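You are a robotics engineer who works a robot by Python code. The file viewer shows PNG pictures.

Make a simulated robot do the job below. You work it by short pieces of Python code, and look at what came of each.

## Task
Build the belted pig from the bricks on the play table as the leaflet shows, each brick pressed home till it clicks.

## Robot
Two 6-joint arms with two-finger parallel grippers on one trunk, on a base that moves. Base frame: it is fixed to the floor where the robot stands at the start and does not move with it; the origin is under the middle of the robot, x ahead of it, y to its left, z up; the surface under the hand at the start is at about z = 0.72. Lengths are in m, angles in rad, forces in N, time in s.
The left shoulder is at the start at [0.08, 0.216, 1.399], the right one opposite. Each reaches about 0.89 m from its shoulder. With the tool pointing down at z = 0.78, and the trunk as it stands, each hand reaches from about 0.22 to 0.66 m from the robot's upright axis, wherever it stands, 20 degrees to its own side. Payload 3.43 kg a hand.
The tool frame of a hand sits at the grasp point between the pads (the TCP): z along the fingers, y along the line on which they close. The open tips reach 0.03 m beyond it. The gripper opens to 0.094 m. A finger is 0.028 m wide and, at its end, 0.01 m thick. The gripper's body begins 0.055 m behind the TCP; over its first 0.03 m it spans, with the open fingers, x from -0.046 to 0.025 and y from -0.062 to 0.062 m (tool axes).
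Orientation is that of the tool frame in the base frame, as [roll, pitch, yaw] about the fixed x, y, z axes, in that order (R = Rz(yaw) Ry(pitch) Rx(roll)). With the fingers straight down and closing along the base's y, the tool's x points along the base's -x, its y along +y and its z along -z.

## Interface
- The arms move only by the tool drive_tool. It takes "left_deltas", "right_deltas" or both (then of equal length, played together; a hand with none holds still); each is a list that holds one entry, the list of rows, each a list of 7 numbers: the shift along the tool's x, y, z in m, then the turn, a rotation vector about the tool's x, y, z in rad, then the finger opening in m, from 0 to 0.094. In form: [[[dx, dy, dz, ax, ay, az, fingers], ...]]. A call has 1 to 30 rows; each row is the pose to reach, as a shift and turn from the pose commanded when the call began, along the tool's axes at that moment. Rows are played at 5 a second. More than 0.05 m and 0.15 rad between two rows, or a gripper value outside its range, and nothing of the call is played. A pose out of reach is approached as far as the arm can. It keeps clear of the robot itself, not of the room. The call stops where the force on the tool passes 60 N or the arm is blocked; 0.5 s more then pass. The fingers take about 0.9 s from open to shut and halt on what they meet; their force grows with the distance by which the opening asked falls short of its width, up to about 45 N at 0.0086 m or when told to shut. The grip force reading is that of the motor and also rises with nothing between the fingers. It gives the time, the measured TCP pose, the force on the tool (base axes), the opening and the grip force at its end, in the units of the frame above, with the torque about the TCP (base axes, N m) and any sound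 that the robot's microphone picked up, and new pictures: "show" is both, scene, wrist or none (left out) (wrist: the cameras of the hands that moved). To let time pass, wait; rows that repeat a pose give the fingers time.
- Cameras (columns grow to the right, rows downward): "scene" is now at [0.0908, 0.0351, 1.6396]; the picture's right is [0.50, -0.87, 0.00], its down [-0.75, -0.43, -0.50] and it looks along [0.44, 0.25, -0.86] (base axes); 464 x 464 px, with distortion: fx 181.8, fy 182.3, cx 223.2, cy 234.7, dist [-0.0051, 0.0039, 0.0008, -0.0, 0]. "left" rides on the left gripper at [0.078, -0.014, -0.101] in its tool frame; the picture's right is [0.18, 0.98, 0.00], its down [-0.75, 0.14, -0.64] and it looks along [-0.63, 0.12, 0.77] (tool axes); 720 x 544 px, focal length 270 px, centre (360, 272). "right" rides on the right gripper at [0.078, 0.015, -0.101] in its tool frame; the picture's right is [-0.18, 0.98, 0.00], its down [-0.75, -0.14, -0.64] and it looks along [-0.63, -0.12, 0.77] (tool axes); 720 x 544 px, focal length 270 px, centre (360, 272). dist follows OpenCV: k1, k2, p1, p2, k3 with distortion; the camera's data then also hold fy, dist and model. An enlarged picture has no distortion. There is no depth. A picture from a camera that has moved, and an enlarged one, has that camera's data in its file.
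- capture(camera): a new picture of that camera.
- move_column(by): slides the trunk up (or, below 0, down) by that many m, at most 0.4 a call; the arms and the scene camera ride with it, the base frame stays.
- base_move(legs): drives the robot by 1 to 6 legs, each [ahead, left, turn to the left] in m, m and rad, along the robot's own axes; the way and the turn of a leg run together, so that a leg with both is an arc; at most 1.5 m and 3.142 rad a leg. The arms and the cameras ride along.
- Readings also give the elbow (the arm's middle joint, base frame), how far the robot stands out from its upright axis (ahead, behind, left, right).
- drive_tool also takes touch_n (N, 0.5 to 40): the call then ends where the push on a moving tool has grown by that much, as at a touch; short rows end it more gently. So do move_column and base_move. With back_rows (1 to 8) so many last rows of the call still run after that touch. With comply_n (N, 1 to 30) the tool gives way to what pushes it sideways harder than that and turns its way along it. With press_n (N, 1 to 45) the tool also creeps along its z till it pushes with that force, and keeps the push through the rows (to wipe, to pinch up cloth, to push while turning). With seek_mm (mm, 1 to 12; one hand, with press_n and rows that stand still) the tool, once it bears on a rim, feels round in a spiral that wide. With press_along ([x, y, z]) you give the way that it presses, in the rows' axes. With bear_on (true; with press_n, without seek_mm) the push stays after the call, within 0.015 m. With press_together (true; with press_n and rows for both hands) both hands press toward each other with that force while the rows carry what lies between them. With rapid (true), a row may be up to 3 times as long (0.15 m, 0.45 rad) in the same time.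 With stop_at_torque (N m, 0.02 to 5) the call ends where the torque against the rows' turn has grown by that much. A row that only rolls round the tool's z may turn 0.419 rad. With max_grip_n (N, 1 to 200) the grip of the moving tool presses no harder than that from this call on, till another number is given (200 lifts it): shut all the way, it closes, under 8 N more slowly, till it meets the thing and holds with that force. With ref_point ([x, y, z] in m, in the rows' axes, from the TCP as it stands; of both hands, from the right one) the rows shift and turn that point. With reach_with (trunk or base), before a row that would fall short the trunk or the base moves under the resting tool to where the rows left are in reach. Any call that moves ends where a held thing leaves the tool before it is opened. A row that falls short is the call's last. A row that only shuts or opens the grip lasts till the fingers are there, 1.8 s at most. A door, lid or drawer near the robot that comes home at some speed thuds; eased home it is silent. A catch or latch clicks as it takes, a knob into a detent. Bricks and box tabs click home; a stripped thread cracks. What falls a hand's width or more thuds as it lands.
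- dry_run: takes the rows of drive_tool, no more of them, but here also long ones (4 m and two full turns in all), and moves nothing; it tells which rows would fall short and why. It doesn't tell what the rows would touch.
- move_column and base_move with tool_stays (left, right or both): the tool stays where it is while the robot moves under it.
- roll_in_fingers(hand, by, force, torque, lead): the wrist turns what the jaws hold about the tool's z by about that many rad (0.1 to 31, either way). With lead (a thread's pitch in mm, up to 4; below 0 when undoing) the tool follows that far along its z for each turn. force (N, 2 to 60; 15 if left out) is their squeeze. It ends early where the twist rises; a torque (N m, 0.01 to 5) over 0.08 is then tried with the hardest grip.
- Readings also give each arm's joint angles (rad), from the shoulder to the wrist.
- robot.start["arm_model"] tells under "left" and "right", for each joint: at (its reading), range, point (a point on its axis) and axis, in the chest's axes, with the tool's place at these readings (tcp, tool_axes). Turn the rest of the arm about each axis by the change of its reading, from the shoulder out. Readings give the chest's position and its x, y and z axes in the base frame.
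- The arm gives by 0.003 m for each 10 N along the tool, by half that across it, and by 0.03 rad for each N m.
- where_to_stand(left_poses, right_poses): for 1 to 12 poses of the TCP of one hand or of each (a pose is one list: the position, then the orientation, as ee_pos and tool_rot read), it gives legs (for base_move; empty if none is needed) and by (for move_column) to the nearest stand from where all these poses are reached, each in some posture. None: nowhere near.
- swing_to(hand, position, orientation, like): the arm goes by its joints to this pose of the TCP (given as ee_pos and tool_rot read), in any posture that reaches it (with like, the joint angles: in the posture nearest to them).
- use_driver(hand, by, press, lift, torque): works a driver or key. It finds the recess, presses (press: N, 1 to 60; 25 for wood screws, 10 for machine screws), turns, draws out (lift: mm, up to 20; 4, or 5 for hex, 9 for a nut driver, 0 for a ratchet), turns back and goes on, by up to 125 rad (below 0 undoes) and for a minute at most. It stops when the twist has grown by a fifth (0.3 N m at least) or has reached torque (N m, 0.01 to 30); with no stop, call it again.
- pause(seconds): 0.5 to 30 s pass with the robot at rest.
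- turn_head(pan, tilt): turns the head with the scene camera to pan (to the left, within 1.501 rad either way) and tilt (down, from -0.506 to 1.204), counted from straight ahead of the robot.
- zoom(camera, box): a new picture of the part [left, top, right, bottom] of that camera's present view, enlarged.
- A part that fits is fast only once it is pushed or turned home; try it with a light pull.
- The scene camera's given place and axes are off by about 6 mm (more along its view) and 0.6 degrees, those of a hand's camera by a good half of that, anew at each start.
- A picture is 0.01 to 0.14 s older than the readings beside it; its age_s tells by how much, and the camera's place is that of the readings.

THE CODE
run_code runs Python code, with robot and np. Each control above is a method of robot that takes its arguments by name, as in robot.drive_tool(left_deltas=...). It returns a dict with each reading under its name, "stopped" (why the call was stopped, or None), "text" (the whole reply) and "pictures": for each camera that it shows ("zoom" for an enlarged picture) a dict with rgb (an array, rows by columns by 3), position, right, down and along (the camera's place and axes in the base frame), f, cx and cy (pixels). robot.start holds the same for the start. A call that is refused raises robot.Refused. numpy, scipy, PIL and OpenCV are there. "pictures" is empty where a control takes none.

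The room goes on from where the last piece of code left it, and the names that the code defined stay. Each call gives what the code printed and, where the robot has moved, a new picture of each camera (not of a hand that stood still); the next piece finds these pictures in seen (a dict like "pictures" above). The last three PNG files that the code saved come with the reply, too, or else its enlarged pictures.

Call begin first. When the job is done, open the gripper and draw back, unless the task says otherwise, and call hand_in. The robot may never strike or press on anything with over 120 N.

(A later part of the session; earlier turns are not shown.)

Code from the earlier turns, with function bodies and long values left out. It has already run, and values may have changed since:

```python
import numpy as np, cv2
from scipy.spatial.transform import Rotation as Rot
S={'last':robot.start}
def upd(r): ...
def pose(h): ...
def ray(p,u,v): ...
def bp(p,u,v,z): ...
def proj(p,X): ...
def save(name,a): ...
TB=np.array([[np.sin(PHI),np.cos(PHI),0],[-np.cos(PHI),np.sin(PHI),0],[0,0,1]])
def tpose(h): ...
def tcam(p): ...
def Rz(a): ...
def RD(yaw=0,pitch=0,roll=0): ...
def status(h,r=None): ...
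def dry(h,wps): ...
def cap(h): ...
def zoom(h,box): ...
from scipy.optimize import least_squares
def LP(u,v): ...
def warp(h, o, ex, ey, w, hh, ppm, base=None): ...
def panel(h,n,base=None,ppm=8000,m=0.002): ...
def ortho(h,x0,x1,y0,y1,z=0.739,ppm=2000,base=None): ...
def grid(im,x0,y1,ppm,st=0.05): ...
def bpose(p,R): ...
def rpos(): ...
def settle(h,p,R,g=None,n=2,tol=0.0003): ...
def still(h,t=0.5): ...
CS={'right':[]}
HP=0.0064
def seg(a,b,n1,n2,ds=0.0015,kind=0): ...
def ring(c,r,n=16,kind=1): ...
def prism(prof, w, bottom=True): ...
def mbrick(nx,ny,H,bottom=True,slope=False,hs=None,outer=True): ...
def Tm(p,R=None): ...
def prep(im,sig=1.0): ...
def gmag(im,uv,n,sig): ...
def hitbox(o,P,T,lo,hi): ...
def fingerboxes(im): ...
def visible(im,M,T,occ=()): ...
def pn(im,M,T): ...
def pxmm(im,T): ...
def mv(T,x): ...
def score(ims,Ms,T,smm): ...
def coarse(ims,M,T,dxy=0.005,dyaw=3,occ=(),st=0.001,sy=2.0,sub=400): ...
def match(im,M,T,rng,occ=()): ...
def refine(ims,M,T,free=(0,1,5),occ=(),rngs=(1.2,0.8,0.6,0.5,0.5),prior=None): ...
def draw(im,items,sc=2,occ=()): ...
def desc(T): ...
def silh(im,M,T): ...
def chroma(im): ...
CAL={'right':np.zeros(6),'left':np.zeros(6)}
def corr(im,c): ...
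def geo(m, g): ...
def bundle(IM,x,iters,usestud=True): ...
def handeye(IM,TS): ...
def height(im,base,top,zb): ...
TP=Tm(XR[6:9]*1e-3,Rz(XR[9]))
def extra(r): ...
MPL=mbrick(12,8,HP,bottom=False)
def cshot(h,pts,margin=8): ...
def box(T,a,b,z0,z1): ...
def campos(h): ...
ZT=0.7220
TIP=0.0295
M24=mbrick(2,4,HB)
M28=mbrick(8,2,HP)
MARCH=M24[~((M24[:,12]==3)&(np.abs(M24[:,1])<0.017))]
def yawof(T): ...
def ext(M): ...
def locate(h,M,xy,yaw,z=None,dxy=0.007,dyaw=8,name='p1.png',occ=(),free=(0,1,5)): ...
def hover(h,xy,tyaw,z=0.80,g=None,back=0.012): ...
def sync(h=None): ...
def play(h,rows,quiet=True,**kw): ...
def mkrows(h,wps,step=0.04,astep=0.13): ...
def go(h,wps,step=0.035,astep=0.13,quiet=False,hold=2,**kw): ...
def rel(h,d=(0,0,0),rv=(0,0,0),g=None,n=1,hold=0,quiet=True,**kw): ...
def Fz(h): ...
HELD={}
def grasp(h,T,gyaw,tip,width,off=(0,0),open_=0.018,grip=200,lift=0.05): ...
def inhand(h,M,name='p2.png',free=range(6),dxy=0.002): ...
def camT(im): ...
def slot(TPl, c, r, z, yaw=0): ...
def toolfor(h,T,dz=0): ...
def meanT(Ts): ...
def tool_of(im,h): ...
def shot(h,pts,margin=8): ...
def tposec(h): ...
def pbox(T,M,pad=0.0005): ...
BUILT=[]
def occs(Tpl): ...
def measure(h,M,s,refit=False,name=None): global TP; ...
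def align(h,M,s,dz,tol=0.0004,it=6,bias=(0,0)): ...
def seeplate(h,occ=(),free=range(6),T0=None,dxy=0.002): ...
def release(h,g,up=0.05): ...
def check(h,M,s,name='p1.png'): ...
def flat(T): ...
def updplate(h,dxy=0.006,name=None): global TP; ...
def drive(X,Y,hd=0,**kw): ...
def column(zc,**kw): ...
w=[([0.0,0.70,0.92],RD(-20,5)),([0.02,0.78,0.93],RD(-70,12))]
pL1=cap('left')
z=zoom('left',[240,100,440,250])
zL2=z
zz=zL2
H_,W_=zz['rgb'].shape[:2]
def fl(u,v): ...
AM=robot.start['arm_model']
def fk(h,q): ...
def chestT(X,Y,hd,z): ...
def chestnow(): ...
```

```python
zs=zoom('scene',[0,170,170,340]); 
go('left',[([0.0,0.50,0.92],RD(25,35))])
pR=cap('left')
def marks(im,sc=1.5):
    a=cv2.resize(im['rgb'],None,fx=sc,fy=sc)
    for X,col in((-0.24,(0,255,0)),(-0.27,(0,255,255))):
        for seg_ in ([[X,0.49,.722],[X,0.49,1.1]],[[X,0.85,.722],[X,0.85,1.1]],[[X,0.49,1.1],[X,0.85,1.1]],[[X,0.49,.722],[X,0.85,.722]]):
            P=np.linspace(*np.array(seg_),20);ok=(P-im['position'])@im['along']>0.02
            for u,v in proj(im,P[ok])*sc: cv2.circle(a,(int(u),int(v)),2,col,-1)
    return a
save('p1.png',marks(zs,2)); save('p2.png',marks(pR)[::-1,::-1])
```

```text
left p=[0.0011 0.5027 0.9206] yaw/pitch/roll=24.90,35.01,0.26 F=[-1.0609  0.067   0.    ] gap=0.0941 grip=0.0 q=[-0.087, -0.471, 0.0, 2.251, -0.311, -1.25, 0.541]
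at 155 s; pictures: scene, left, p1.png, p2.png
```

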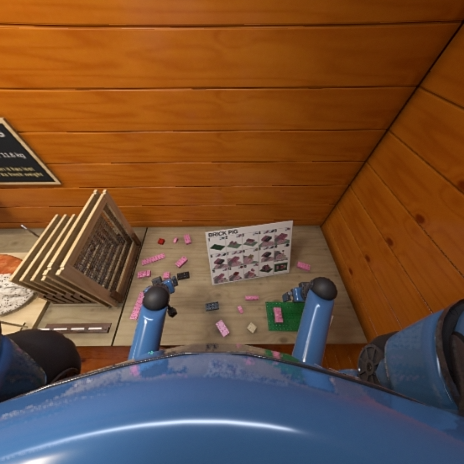

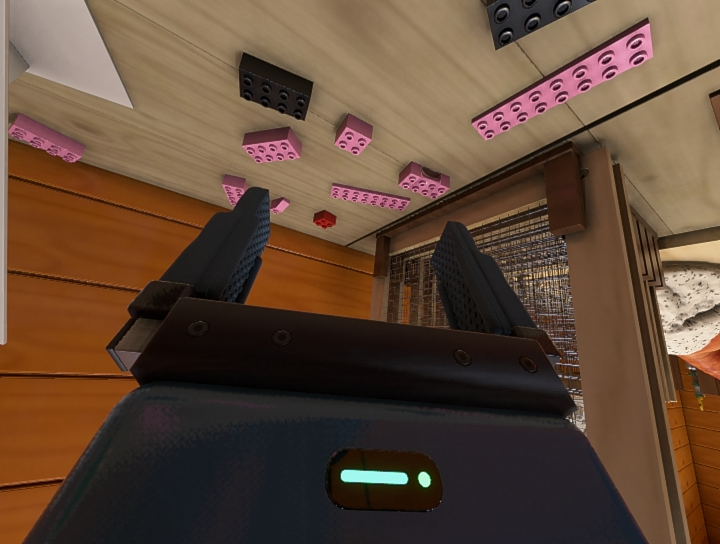

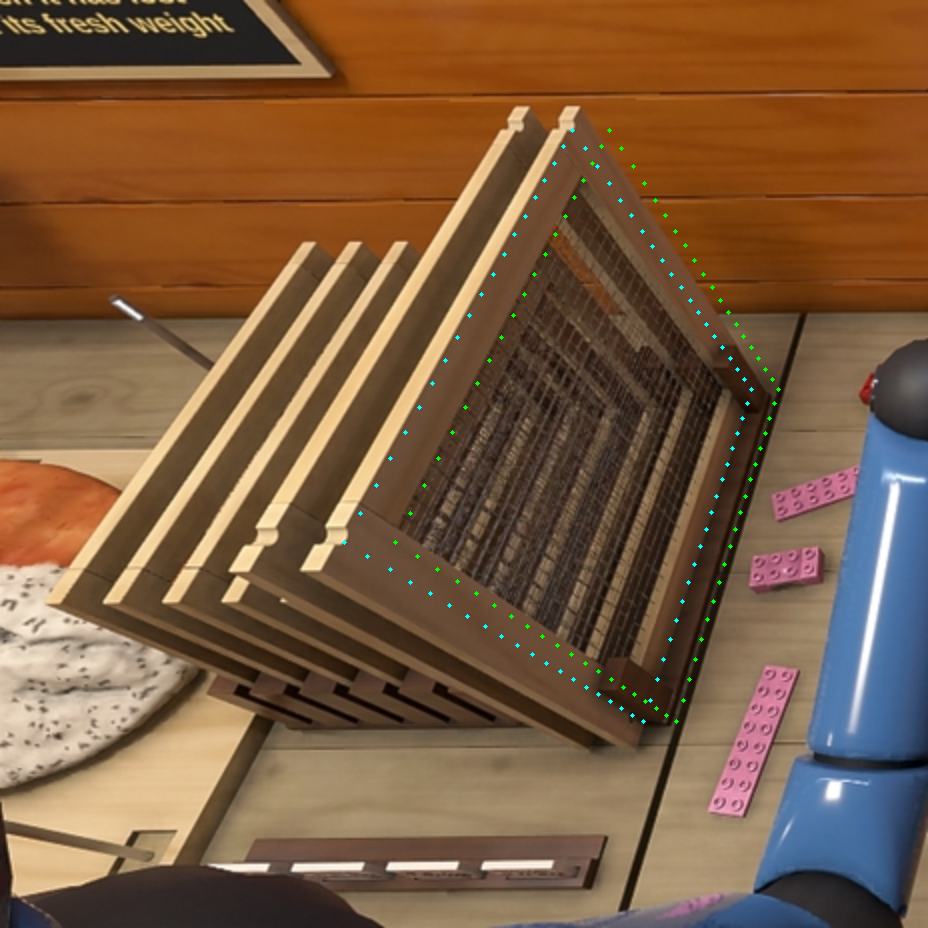

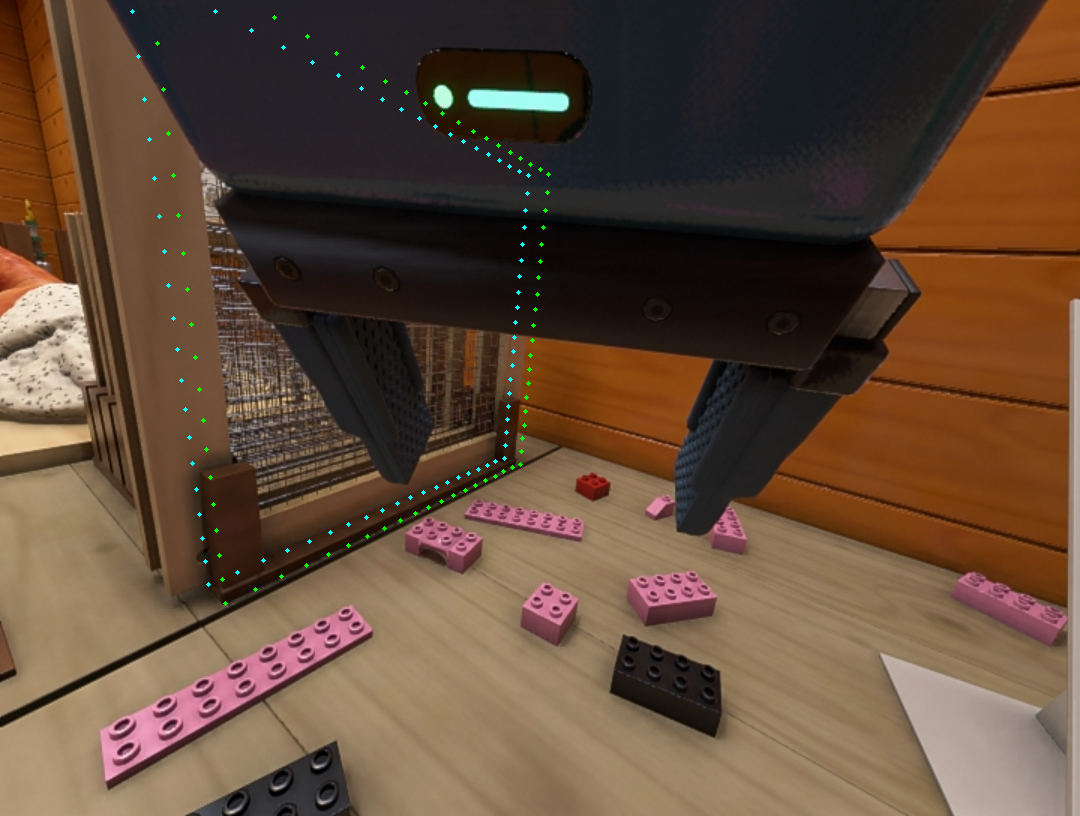

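```python
CS['left']=[]; TL=[]; ML=[]
go('left',[([0.0,0.60,0.86],RD(0,0))],quiet=True)
guess=(0.019,0.705);gy=-42
for k,(yaw,zz_,back) in enumerate([(0,0.81,0.01),(0,0.79,-0.02),(80,0.80,0.01),(140,0.80,0.01),(40,0.84,0.04),(-60,0.80,0.01),(-120,0.80,0.01)]):
    f=Rz(yaw)@np.array([0,1,0]); go('left',[([guess[0]+back*f[0],guess[1]+back*f[1],zz_],RD(yaw))],quiet=True); still('left')
    ML.append(np.linalg.inv(Tm(*tpose('left')))@camT(cap('left')))
    T,im=locate('left',M24,guess,gy,dxy=0.012 if k==0 else 0.008,dyaw=8 if k==0 else 2,name=None)
    T,inf=refine([im],M24,T,free=(0,1,2,5),rngs=(1.2,1,.8,.6,.5));T,inf=refine([im],M24,T,free=range(6),rngs=(.6,.5,.5)); print('    ',desc(T),inf['rms'])
    CS['left'].append(im);TL.append(T)
    if k==0: guess=tuple(T[:2,3]);gy=yawof(T)
go('left',[([0.0,0.62,0.84],RD(0,0))],quiet=True)
save('p1.png',np.vstack([np.hstack([cv2.resize(draw(CS['left'][i],[(M24,TL[i])],sc=1),None,fx=.7,fy=.7) for i in idx]) for idx in((0,1,2),(3,5,6))]))
print(meanT(ML))
```

```text
located mm [ 17.69 705.38 722.  ] rpy [  0.     0.   -40.38] score 0.78 n 290 rms 0.175
     mm [ 18.09 706.79 718.88] rpy [  0.24  -0.43 -40.33] 0.06844488207717592
located mm [ 17.37 706.2  722.  ] rpy [  0.     0.   -39.89] score 0.71 n 281 rms 0.214
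     mm [ 17.01 708.05 718.43] rpy [  0.21  -0.21 -40.33] 0.07065165763744756
located mm [ 18.9  710.64 722.  ] rpy [  0.     0.   -40.59] score 0.75 n 302 rms 0.254
     mm [ 17.73 710.5  719.07] rpy [  0.39  -0.03 -40.37] 0.09771389322081551
located mm [ 14.15 711.05 722.  ] rpy [  0.     0.   -40.95] score 0.80 n 259 rms 0.250
     mm [ 13.73 710.22 718.49] rpy [  0.19   0.45 -40.16] 0.11439703685563166
located mm [ 18.71 709.8  722.  ] rpy [  0.     0.   -40.23] score 0.77 n 266 rms 0.175
     mm [ 17.96 709.67 718.04] rpy [  0.25   0.06 -40.23] 0.10885170924115285
located mm [ 14.18 704.09 722.  ] rpy [  0.     0.   -39.58] score 0.75 n 263 rms 0.247
     mm [ 15.12 704.98 718.65] rpy [ -0.05  -0.24 -40.23] 0.06956504087398241
located mm [ 13.   707.05 722.  ] rpy [  0.     0.   -40.36] score 0.77 n 308 rms 0.213
     mm [ 13.59 706.38 718.95] rpy [ -0.26   0.01 -40.24] 0.07886491477883069
[[ 0.184  -0.7534 -0.6313  0.078 ]
 [ 0.9829  0.1411  0.118  -0.0151]
 [ 0.0002 -0.6422  0.7665 -0.1005]
 [ 0.      0.      0.      1.    ]]
at 180 s; pictures: scene, left, p1.png
```

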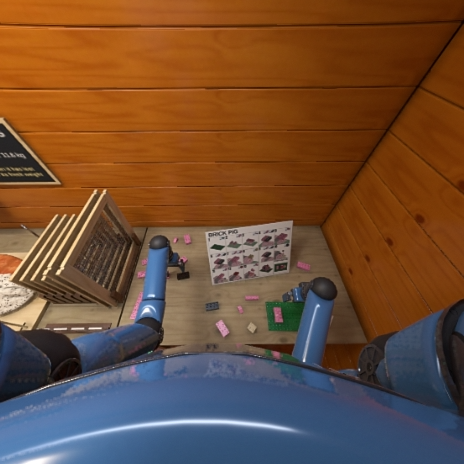

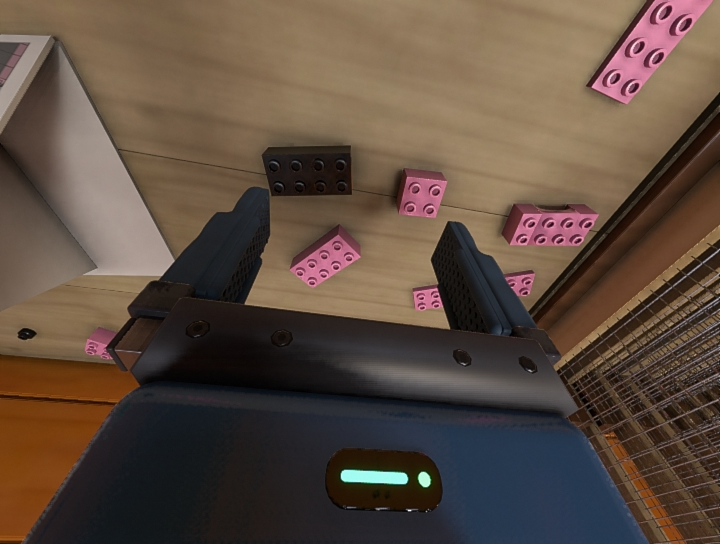

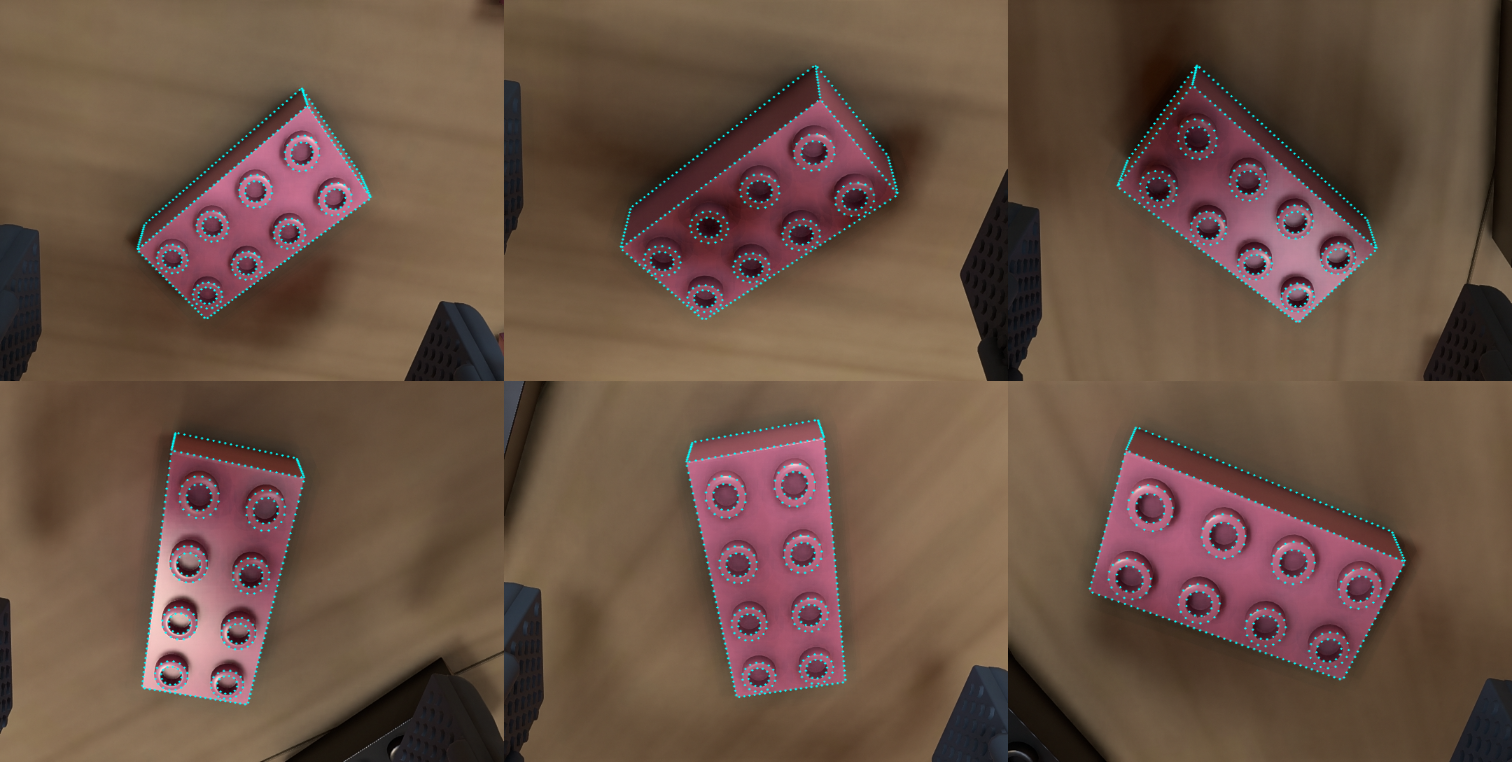

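```python
def res(x):
    T=Tm([x[6]*1e-3,x[7]*1e-3,ZT],Rz(x[8]));r=[]
    for im,Ti in zip(CS['left'],TL):
        U=camT(corr(im,x[:6]))@np.linalg.inv(camT(im))@Ti
        r+=[*((U[:3,3]-T[:3,3])*1e3/0.5),*(Rot.from_matrix(U[:3,:3]@T[:3,:3].T).as_rotvec()*1e3/[4,4,2])]
    return np.r_[r,x[:3]/3,x[3:6]/6]
o=least_squares(res,np.r_[np.zeros(6),16,708,-40]);print(o.x,np.std(o.fun)); CAL['left']=o.x[:6].copy()
go('left',[([-0.10,0.62,0.82],RD(80,0),0.06)]); 
go('left',[([-0.145,0.63,0.80],RD(95,0),0.06)]); 
TA2,im=locate('left',MARCH,(-0.168,0.63),-79,dxy=0.010)
```

```text
[  1.5419   2.8895  -1.7555  -1.8922   2.0004   5.8617  15.2958 708.1851 -40.4543] 0.7284214167634073
left p=[-0.1014  0.6195  0.8211] yaw/pitch/roll=80.02,-0.29,0.21 F=[-0.5609  0.0731 -0.6   ] gap=0.0601 grip=0.0 q=[0.318, 0.216, 0.0, 1.386, 0.002, -1.606, 1.08] 
left p=[-0.1443  0.6297  0.8012] yaw/pitch/roll=95.20,0.06,0.09 F=[-0.5427  0.2133 -0.7   ] gap=0.0601 grip=0.1 q=[0.403, 0.302, 0.0, 1.204, 0.0, -1.506, 1.258] 
located mm [-175.35  633.03  722.  ] rpy [  0.     0.   -79.86] score 0.89 n 390 rms 0.163
at 184 s; pictures: scene, left, p1.png
```

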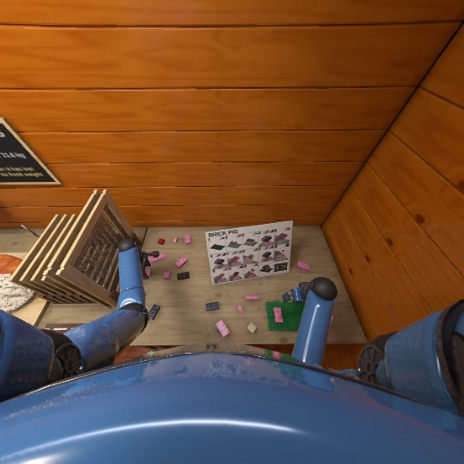

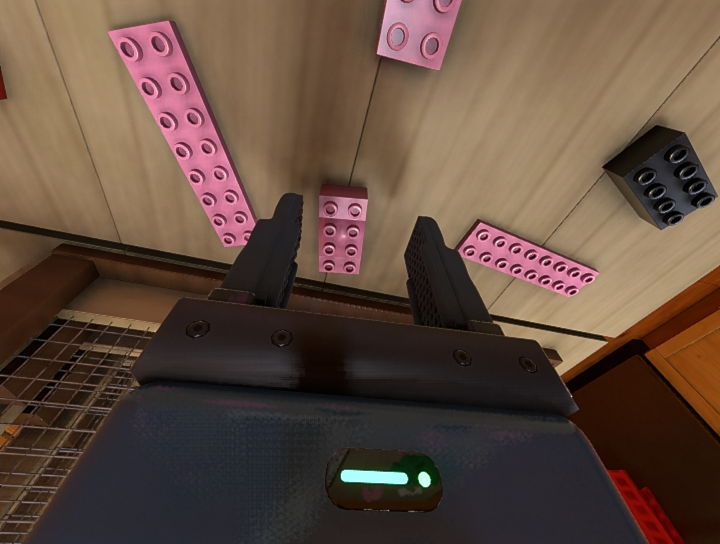

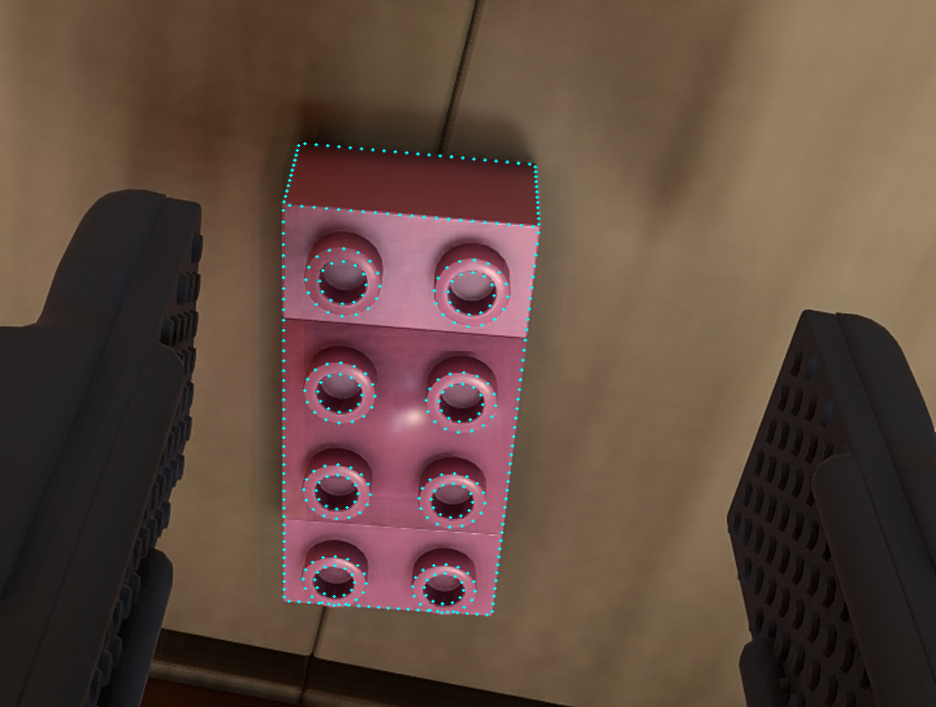

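```python
def grasp(h,T,gyaw,tip,width,off=(0,0),open_=0.018,grip=200,lift=0.05,pre=0.03):
    p=T[:3,3]+T[:3,:3]@np.array([off[0],off[1],0]);p[2]=T[2,3]+tip+TIP; R=RD(yawof(T)+gyaw); g=min(0.094,width+open_)
    go(h,[(p+[0,0,pre],R,g)],quiet=True)
    r=go(h,[(p,R,g)],step=0.006,touch_n=6,quiet=True)
    if r['stopped']: print('TOUCH on the way down',status(h)); return None
    rel(h,g=0.0,hold=3,max_grip_n=grip,quiet=False)
    G=np.linalg.inv(Tm(*tposec(h)))@T; G[1,3]=(np.linalg.inv(Tm(p,R))@T)[1,3]
    if lift: rel(h,(0,0,lift),n=5,hold=1,quiet=False)
    HELD[h]=G; return G
def putdown(h,xy,yaw,width,via=(),zc=0.06,up=0.07):
    T=Tm([xy[0],xy[1],ZT],Rz(yaw)); p,R=toolfor(h,T)
    go(h,[*via,(p+[0,0,zc],R)],quiet=True); go(h,[(p+[0,0,0.006],R)],step=0.015,quiet=True)
    r=go(h,[(p+[0,0,-0.004],R)],step=0.001,touch_n=3,hold=0)
    rel(h,g=min(0.094,width+0.018),hold=2); rel(h,(0,0,0.015),n=2); rel(h,(0,0,up-0.015),n=2,hold=1)
    return T
G=grasp('left',TA2,180,0.005,0.032,off=(0,0.018))
if G is not None:
    T,im=inhand('left',MARCH)
    TA2=putdown('left',(0.11,0.43),-180,0.032,via=[([-0.05,0.55,0.83],RD(70))])
    go('left',[([-0.05,0.47,0.87],RD(0))])
```

```text
left p=[-0.1572  0.6371  0.7561] yaw/pitch/roll=99.96,0.17,0.09 F=[0.0366 0.2805 0.5   ] gap=0.0309 grip=44.4 q=[0.424, 0.389, 0.0, 0.929, -0.002, -1.318, 1.321] 
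left p=[-0.1569  0.6374  0.8054] yaw/pitch/roll=99.96,0.06,0.09 F=[ 1.1219 -0.1462 -0.5   ] gap=0.0309 grip=44.9 q=[0.421, 0.339, 0.0, 1.168, -0.002, -1.508, 1.325] 
in hand mm [-173.45  634.74  772.84] rpy [ -0.28   0.13 -79.77] | in tool [-17.02   0.72  34.17] score 0.76 n 223 rms 0.087
left p=[0.1111 0.413  0.7558] yaw/pitch/roll=0.03,-0.17,0.15 F=[ 0.4024 -0.1951  0.5   ] gap=0.0309 grip=45.4 q=[-0.36, -0.351, 0.0, 1.773, -0.002, -1.426, 0.363] stopped in row 9 (left hand): the force on the tool changed by as much as was asked; the commanded pose now lies on the row's line, as far along as the tool got
left p=[-0.0496  0.4721  0.8721] yaw/pitch/roll=0.03,-0.17,0.15 F=[0.0793 0.061  0.3   ] gap=0.05 grip=0.2 q=[0.307, -0.213, 0.0, 2.026, -0.003, -1.815, -0.307]
at 202 s; pictures: scene, left, p2.png
```

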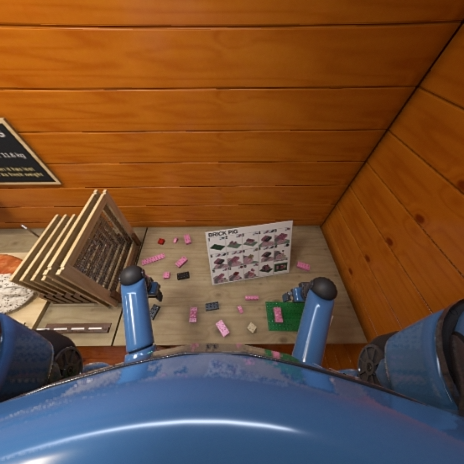

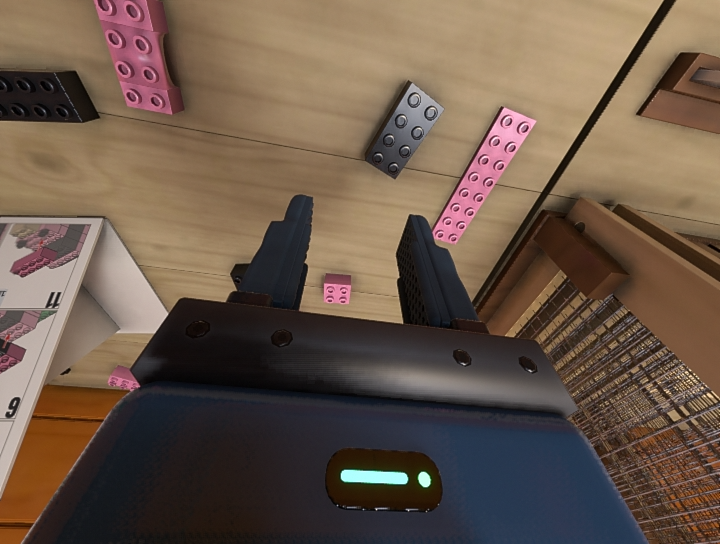

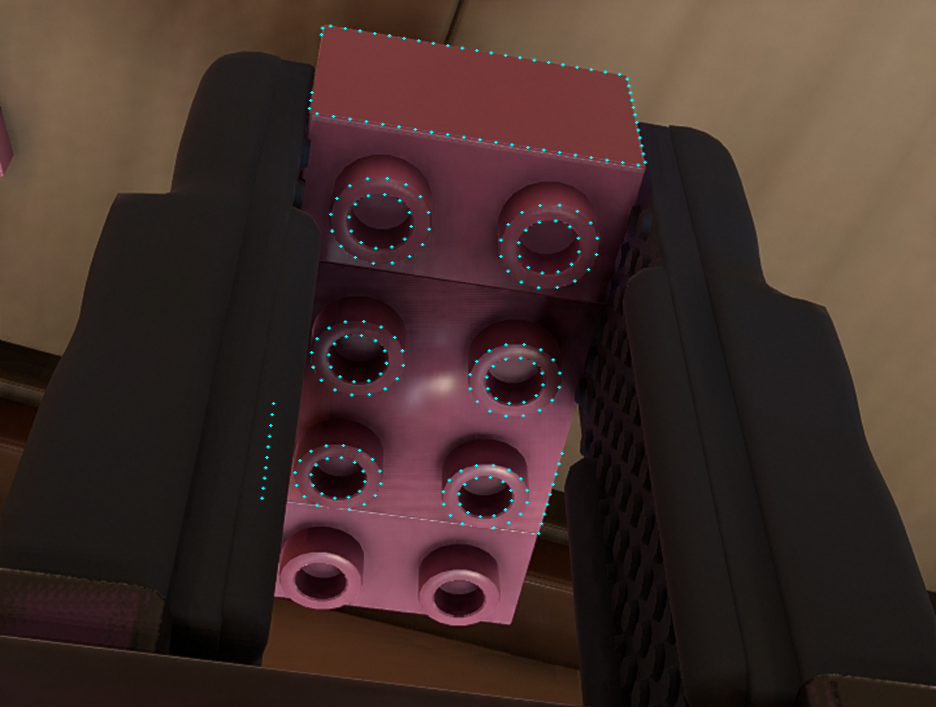

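```python
go('left',[([-0.12,0.42,0.88],RD(0))],quiet=True)
go('right',[([0.40,0.44,0.86],RD(30),0.094),([0.10,0.43,0.81],RD(90))],quiet=True)
TA2,im=locate('right',MARCH,(0.11,0.43),0,dxy=0.006,dyaw=4)
G=grasp('right',TA2,90,0.007,0.064)
def carry(h,M,s,via=(),dz=0.014,zc=0.04,name='p3.png'):
    p,R=toolfor(h,slot(TP,*s),dz)
    go(h,[*via,(p+[0,0,zc],R)],quiet=True)
    Tb=Tm(*tposec(h))@HELD[h]
    global_upd(h,[pbox(Tb,M)],name)
    p,R=toolfor(h,slot(TP,*s),dz)
    go(h,[(p,R)],step=0.01,touch_n=5)
def global_upd(h,occ,name=None,dxy=0.005):
    global TP
    T,im,inf=seeplate(h,occ+occs(TP),dxy=dxy); TP=flat(T); print('plate',desc(T),inf['n'],round(inf['rms'],3))
    if name: save(name,draw(im,[(MPL,T)]+[(M,slot(T,*s),(255,255,0)) for _,M,s in BUILT],sc=1.5,occ=occ+[pbox(slot(T,*q),m,-0.0005) for _,m,q in BUILT]))
if G is not None:
    T,im=inhand('right',MARCH)
    sA2=(6.5,3.5,0,0)
    carry('right',MARCH,sA2,via=[([0.15,0.43,0.83],None)])
```

```text
right hand out of reach, approached as far as the arm can: row 14 (row 14: the arm would meet the robot's body; short by 0.024 m and 0.087 rad)
located mm [112.33 428.84 722.  ] rpy [0.   0.   0.66] score 0.89 n 371 rms 0.149
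right hand out of reach, approached as far as the arm can: row 1 (row 1: the arm would meet the robot's body; short by 0.022 m and 0.087 rad)
right hand out of reach, approached as far as the arm can: row 1 (row 1: the arm would meet the robot's body; short by 0.006 m and 0.017 rad)
right p=[0.1231 0.4321 0.8088] yaw/pitch/roll=85.35,0.06,-0.03 F=[-0.1585 -0.122  -0.1   ] gap=0.0 grip=32.5 q=[-0.997, 0.147, 0.0, 1.445, -0.002, -1.588, -0.494] 
right p=[0.1236 0.4304 0.8265] yaw/pitch/roll=85.35,0.06,-0.03 F=[-0.6036  0.2926 -0.6   ] gap=0.0 grip=32.2 q=[-0.997, 0.141, 0.0, 1.503, -0.002, -1.642, -0.494] right hand out of reach, approached as far as the arm can: row 2 (row 2: the arm would meet the robot's body; short by 0.004 m and 0.0 rad)
in hand mm [111.53 429.07 741.67] rpy [-2.75  2.03  1.35] | in tool [-12.4    2.34  84.72] score 0.52 n 85 rms 0.107
plate mm [556.19 429.14 722.44] rpy [-0.21 -0.16 -0.76] 1479 0.156
right p=[0.581  0.4285 0.829 ] yaw/pitch/roll=83.06,-2.06,-2.84 F=[ 0.2622 -0.1768 -0.3   ] gap=0.0 grip=32.8 q=[0.473, -0.333, 0.0, 1.986, -0.014, -1.593, -1.925]
at 215 s; pictures: scene, right, left, p1.png, p2.png, p3.png
```

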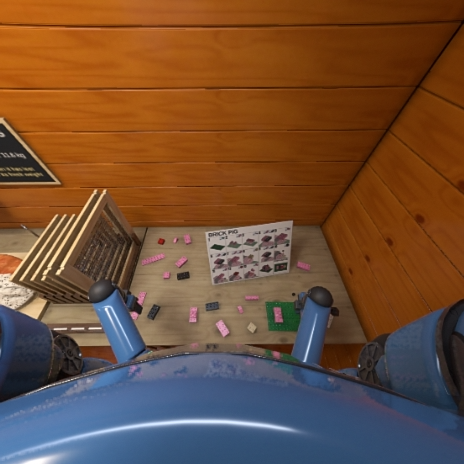

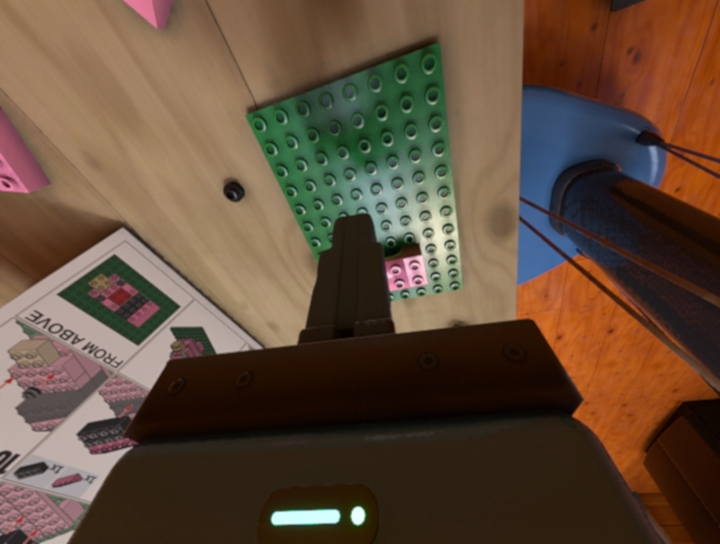

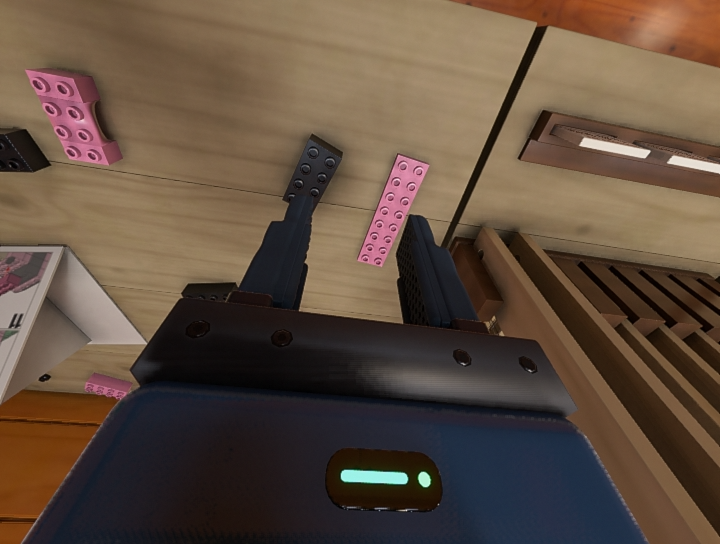

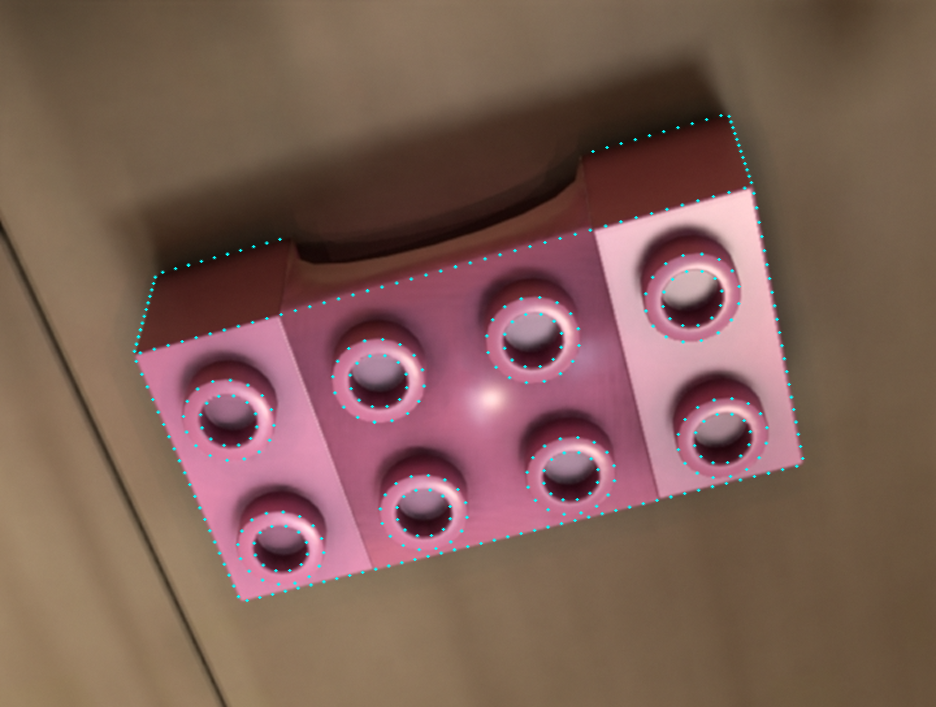

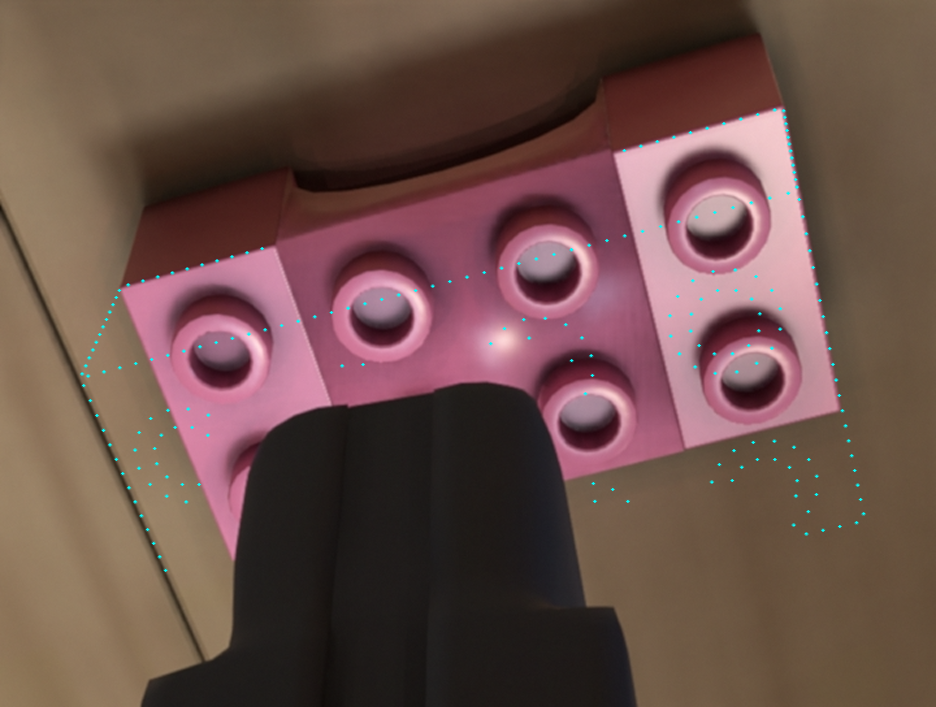

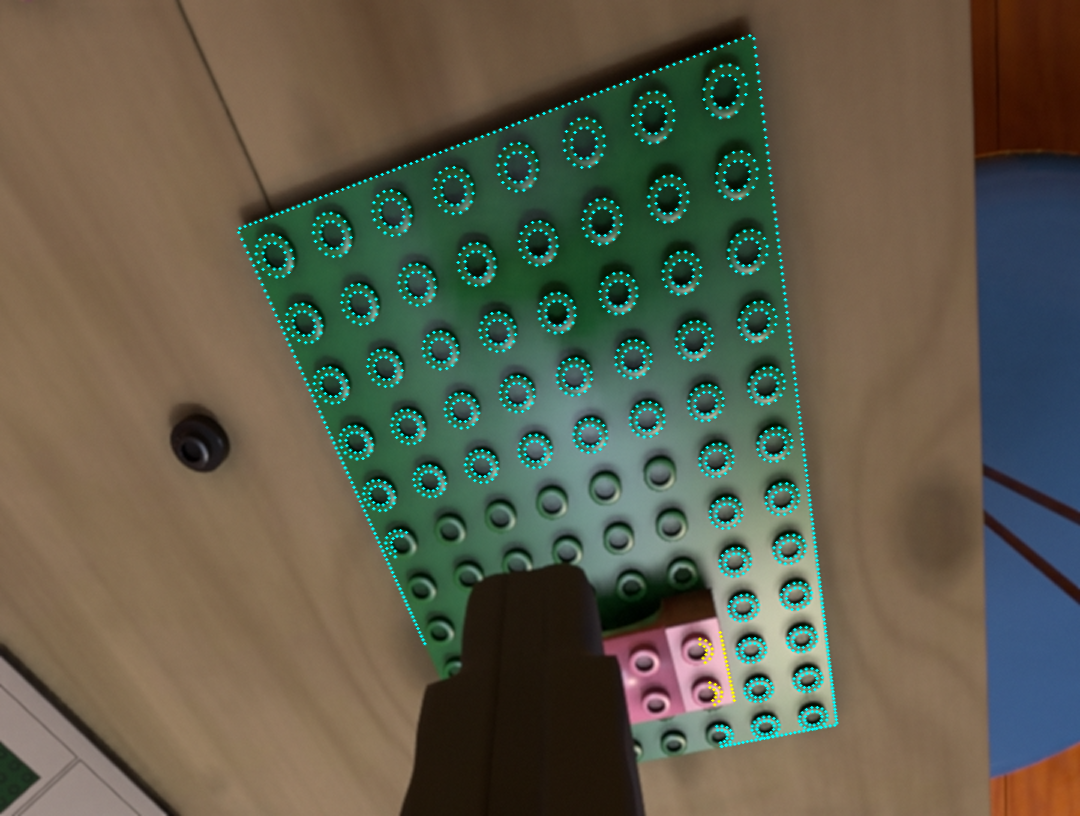

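```python
class Halt(Exception): pass
_play=play
def play(h,rows,quiet=True,**kw):
    r=_play(h,rows,quiet,**kw)
    if 'out of reach' in r['text']: raise Halt('out of reach')
    if r['stopped'] and 'touch_n' not in kw and 'seek_mm' not in kw: raise Halt('stopped: '+str(r['stopped']))
    return r
def grasp(h,T,gyaw,tip,width,off=(0,0),open_=0.018,grip=200,lift=0.05,pre=0.03):
    p=T[:3,3]+T[:3,:3]@np.array([off[0],off[1],0]);p[2]=T[2,3]+tip+TIP; R=RD(yawof(T)+gyaw); g=min(0.094,width+open_)
    go(h,[(p+[0,0,pre],R,g)],quiet=True)
    r=go(h,[(p,R,g)],step=0.004,touch_n=5,quiet=True)
    if r['stopped']:
        if tposec(h)[0][2]-p[2]>0.002: raise Halt('touch on the way down '+status(h))
        rel(h,(0,0,0.0008),hold=2)
    r=rel(h,g=0.0,hold=3,max_grip_n=grip,quiet=False)
    if abs(r[h+'_finger_gap']-(width-0.001))>0.003: raise Halt('wrong gap')
    G=np.linalg.inv(Tm(*tposec(h)))@T; G[1,3]=(np.linalg.inv(Tm(p,R))@T)[1,3]
    HELD[h]=G
    if lift: rel(h,(0,0,lift),n=5,hold=1,quiet=False)
    return G
go('right',[([0.62,0.42,0.87],RD(20),0.094)],quiet=True)
go('left',[([-0.05,0.55,0.84],RD(50)),([-0.13,0.715,0.81],RD(111),0.07)])
TB2,im=locate('left',M28,(-0.146,0.716),21,dxy=0.007,dyaw=4)
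```

```text
left p=[-0.1299  0.7164  0.809 ] yaw/pitch/roll=111.07,-0.06,0.26 F=[-0.1464  0.5182  0.3   ] gap=0.0698 grip=0.1 q=[0.316, 0.59, 0.0, 0.766, 0.002, -1.36, 1.623] 
located mm [-147.88  723.65  722.  ] rpy [ 0.   0.  16.8] score 0.43 n 202 rms 0.175
at 222 s; pictures: scene, right, left, p1.png
```

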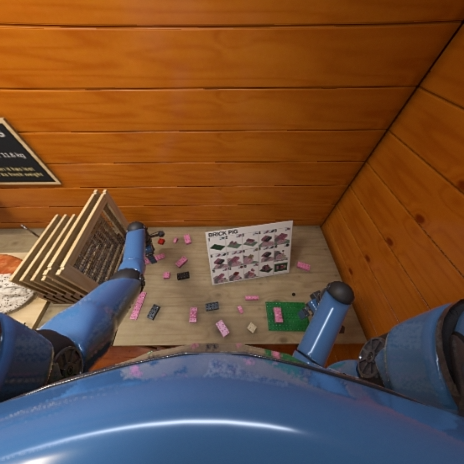

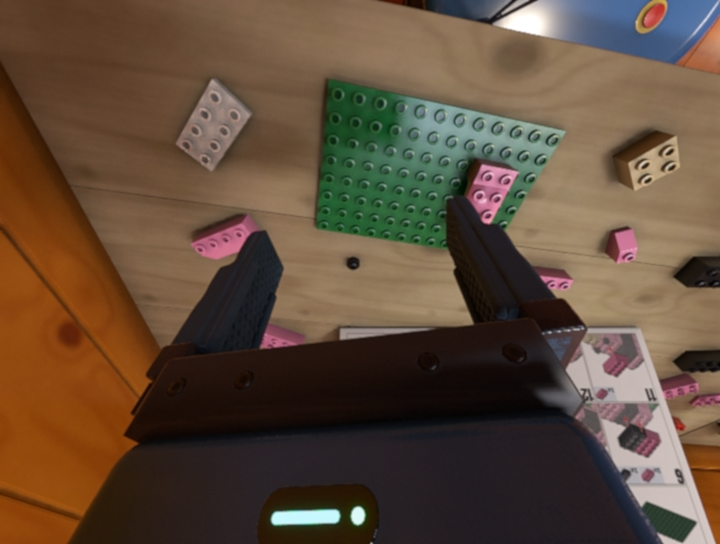

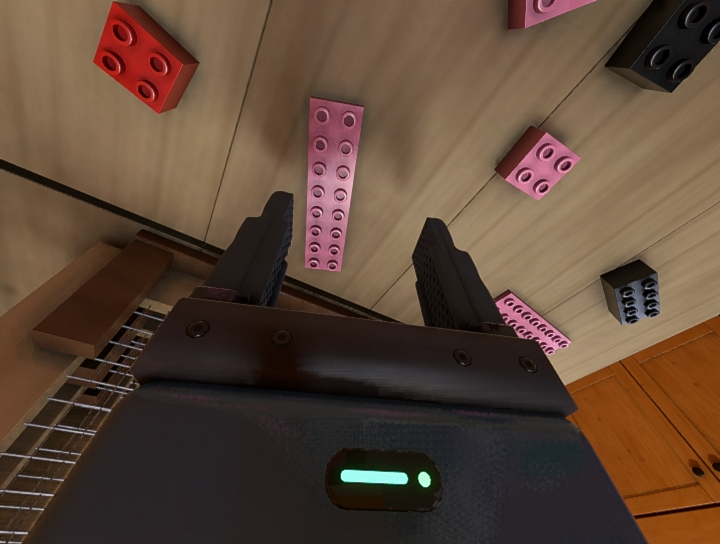

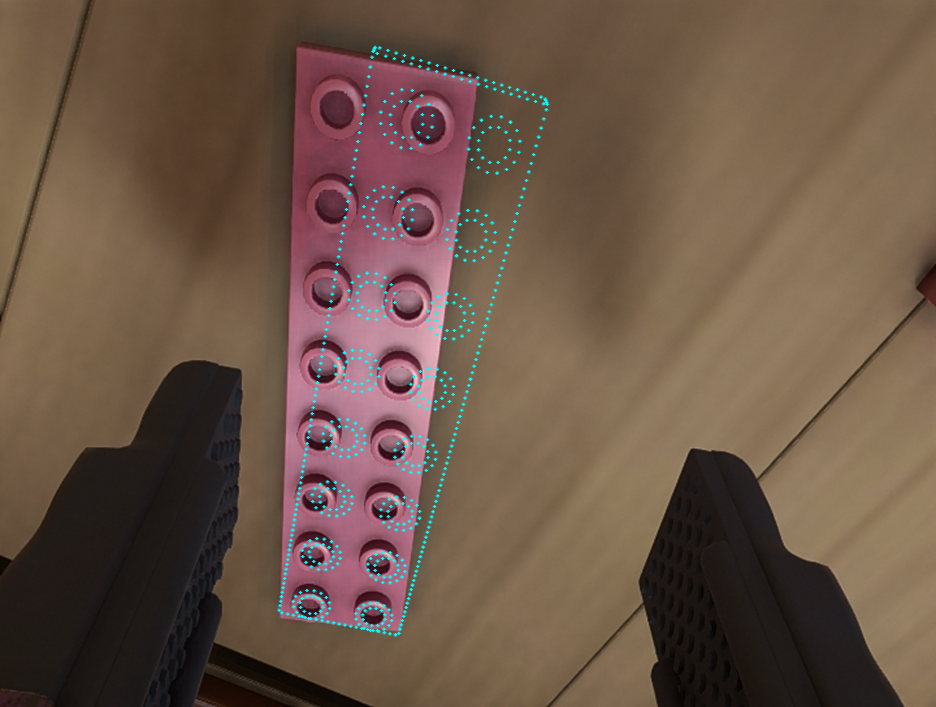

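```python
def gpx(h,a,b,z):
    im=corr(cap(h),CAL[h]);A=bp(im,*a,ZT+z);B=bp(im,*b,ZT+z);return (A+B)[:2]/2,np.degrees(np.arctan2(*(B-A)[[1,0]]))
_locate=locate
def locate(h,M,xy,yaw,z=None,dxy=0.007,dyaw=8,name='p1.png',occ=(),free=(0,1,5),smin=0.62):
    T=Tm([xy[0],xy[1],ZT if z is None else z],Rz(yaw)); a,b,c=ext(M)
    im=cshot(h,box(T,a+dxy,b+dxy,0,c),margin=6)
    T,s=coarse([im],M,T,dxy=dxy,dyaw=dyaw,occ=occ,st=0.001,sy=2.0 if max(a,b)<0.04 else 1.0,sub=200)
    T,inf=refine([im],M,T,free=sorted(set(free)|{2}),occ=occ)
    s2=score([im],[M[visible(im,M,T,occ)]],T,0.4)
    print('located',desc(T),'score %.2f/%.2f n %d rms %.3f'%(s,s2,inf['n'],inf['rms']))
    if name: save(name,draw(im,[(M,T)],sc=1,occ=occ))
    if s2<smin or (z is None and abs(T[2,3]-ZT)>0.003): raise Halt('poor fit')
    if z is None: T[2,3]=ZT
    return T,im
xy,ya=gpx('left',(323,269),(336,102),HP);print(xy,ya)
TB2,im=locate('left',M28,xy,ya,dxy=0.003,dyaw=2)
G=grasp('left',TB2,90,0.001,0.032,off=(0.005,0))
T,im=inhand('left',M28)
```

```text
[-0.1499  0.73  ] 23.088326713343978
located mm [-150.2   729.51  722.  ] rpy [ 0.    0.   22.74] score 0.84/0.90 n 661 rms 0.114
left hand out of reach, approached as far as the arm can: row 2 (row 2: the arm is stretched; short by 0.005 m and 0.0 rad)
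Traceback (most recent call last):
  File "code49", line 18, in <module>
    G=grasp('left',TB2,90,0.001,0.032,off=(0.005,0))
  File "code48", line 11, in grasp
    go(h,[(p+[0,0,pre],R,g)],quiet=True)
    ~~^^^^^^^^^^^^^^^^^^^^^^^^^^^^^^^^^^
  File "code31", line 32, in go
    return play(h,rows,quiet,**kw)
  File "code48", line 6, in play
    if 'out of reach' in r['text']: raise Halt('out of reach')
                                    ^^^^^^^^^^^^^^^^^^^^^^^^^^
Halt: out of reach
at 222 s; pictures: scene, left, p1.png
```

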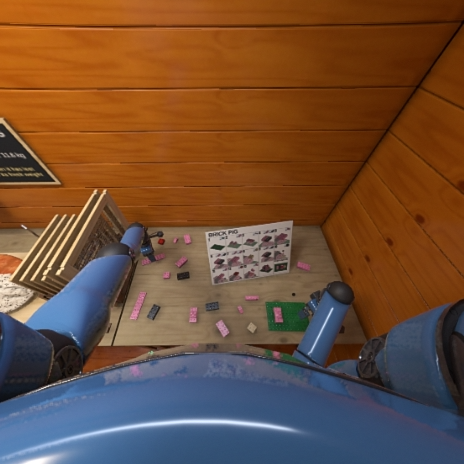

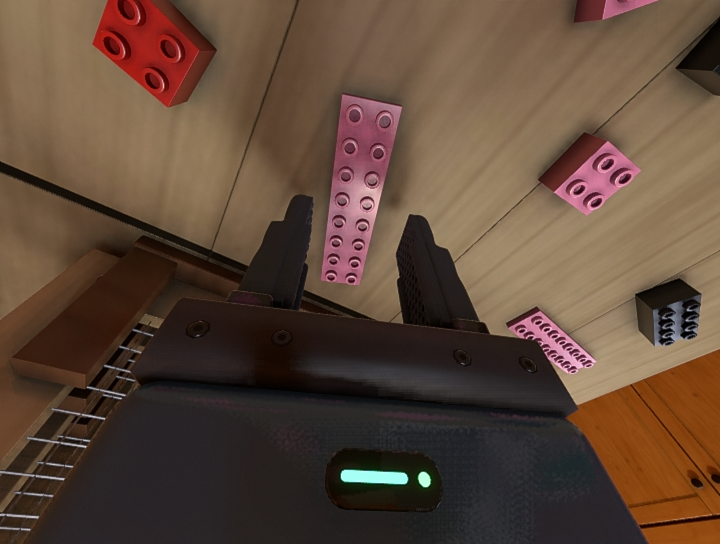

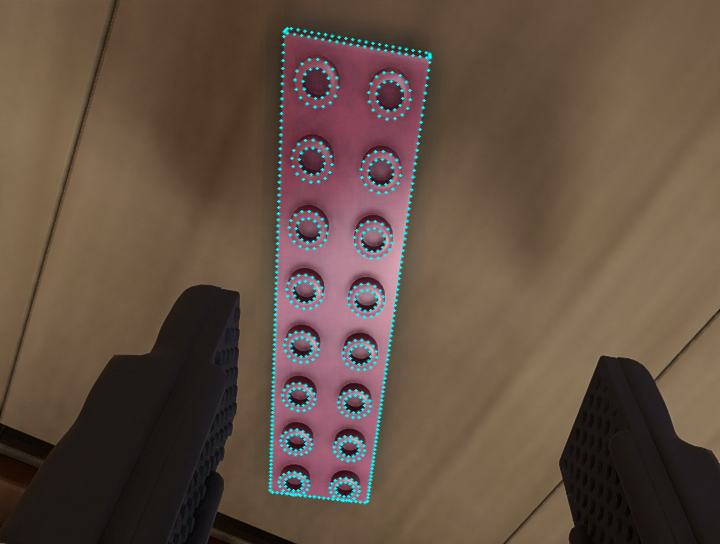

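```python
def ik(h,p,R,C,q0=None):
    Tt=np.linalg.inv(C)@Tm(p,R); idx=[0,1,3,4,5,6]; rg=np.array(AM[h]['range'])[idx]
    q0=np.array(S['last'][h+'_joint angles'] if q0 is None else q0,float)
    def res(x):
        q=np.zeros(7);q[idx]=x;T=fk(h,q)[1]
        return np.r_[T[:3,3]-Tt[:3,3],0.2*Rot.from_matrix(T[:3,:3]@Tt[:3,:3].T).as_rotvec()]
    o=least_squares(res,np.clip(q0[idx],rg[:,0]+1e-3,rg[:,1]-1e-3),bounds=(rg[:,0],rg[:,1]));q=np.zeros(7);q[idx]=o.x
    return q,np.linalg.norm(o.fun)
go('right',[([0.68,0.45,1.0],RD(0,50))])
go('left',[([-0.13,0.72,0.88],None)])
column(1.33)
G=grasp('left',TB2,90,0.001,0.032,off=(0.005,0))
T,im=inhand('left',M28)
```

```text
right p=[0.6236 0.422  0.877 ] yaw/pitch/roll=18.83,3.84,-0.32 F=[-0.061   0.0793  0.7   ] gap=0.0939 grip=0.0 q=[0.675, -0.264, 0.0, 2.082, 0.054, -1.778, -0.993] right hand out of reach, approached as far as the arm can: row 1 (row 1: the arm would meet the robot's body; short by 0.008 m and 0.052 rad)
Traceback (most recent call last):
  File "code50", line 10, in <module>
    go('right',[([0.68,0.45,1.0],RD(0,50))])
    ~~^^^^^^^^^^^^^^^^^^^^^^^^^^^^^^^^^^^^^^
  File "code31", line 32, in go
    return play(h,rows,quiet,**kw)
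  File "code48", line 6, in play
    if 'out of reach' in r['text']: raise Halt('out of reach')
                                    ^^^^^^^^^^^^^^^^^^^^^^^^^^
Halt: out of reach
at 223 s; pictures: scene, right
```

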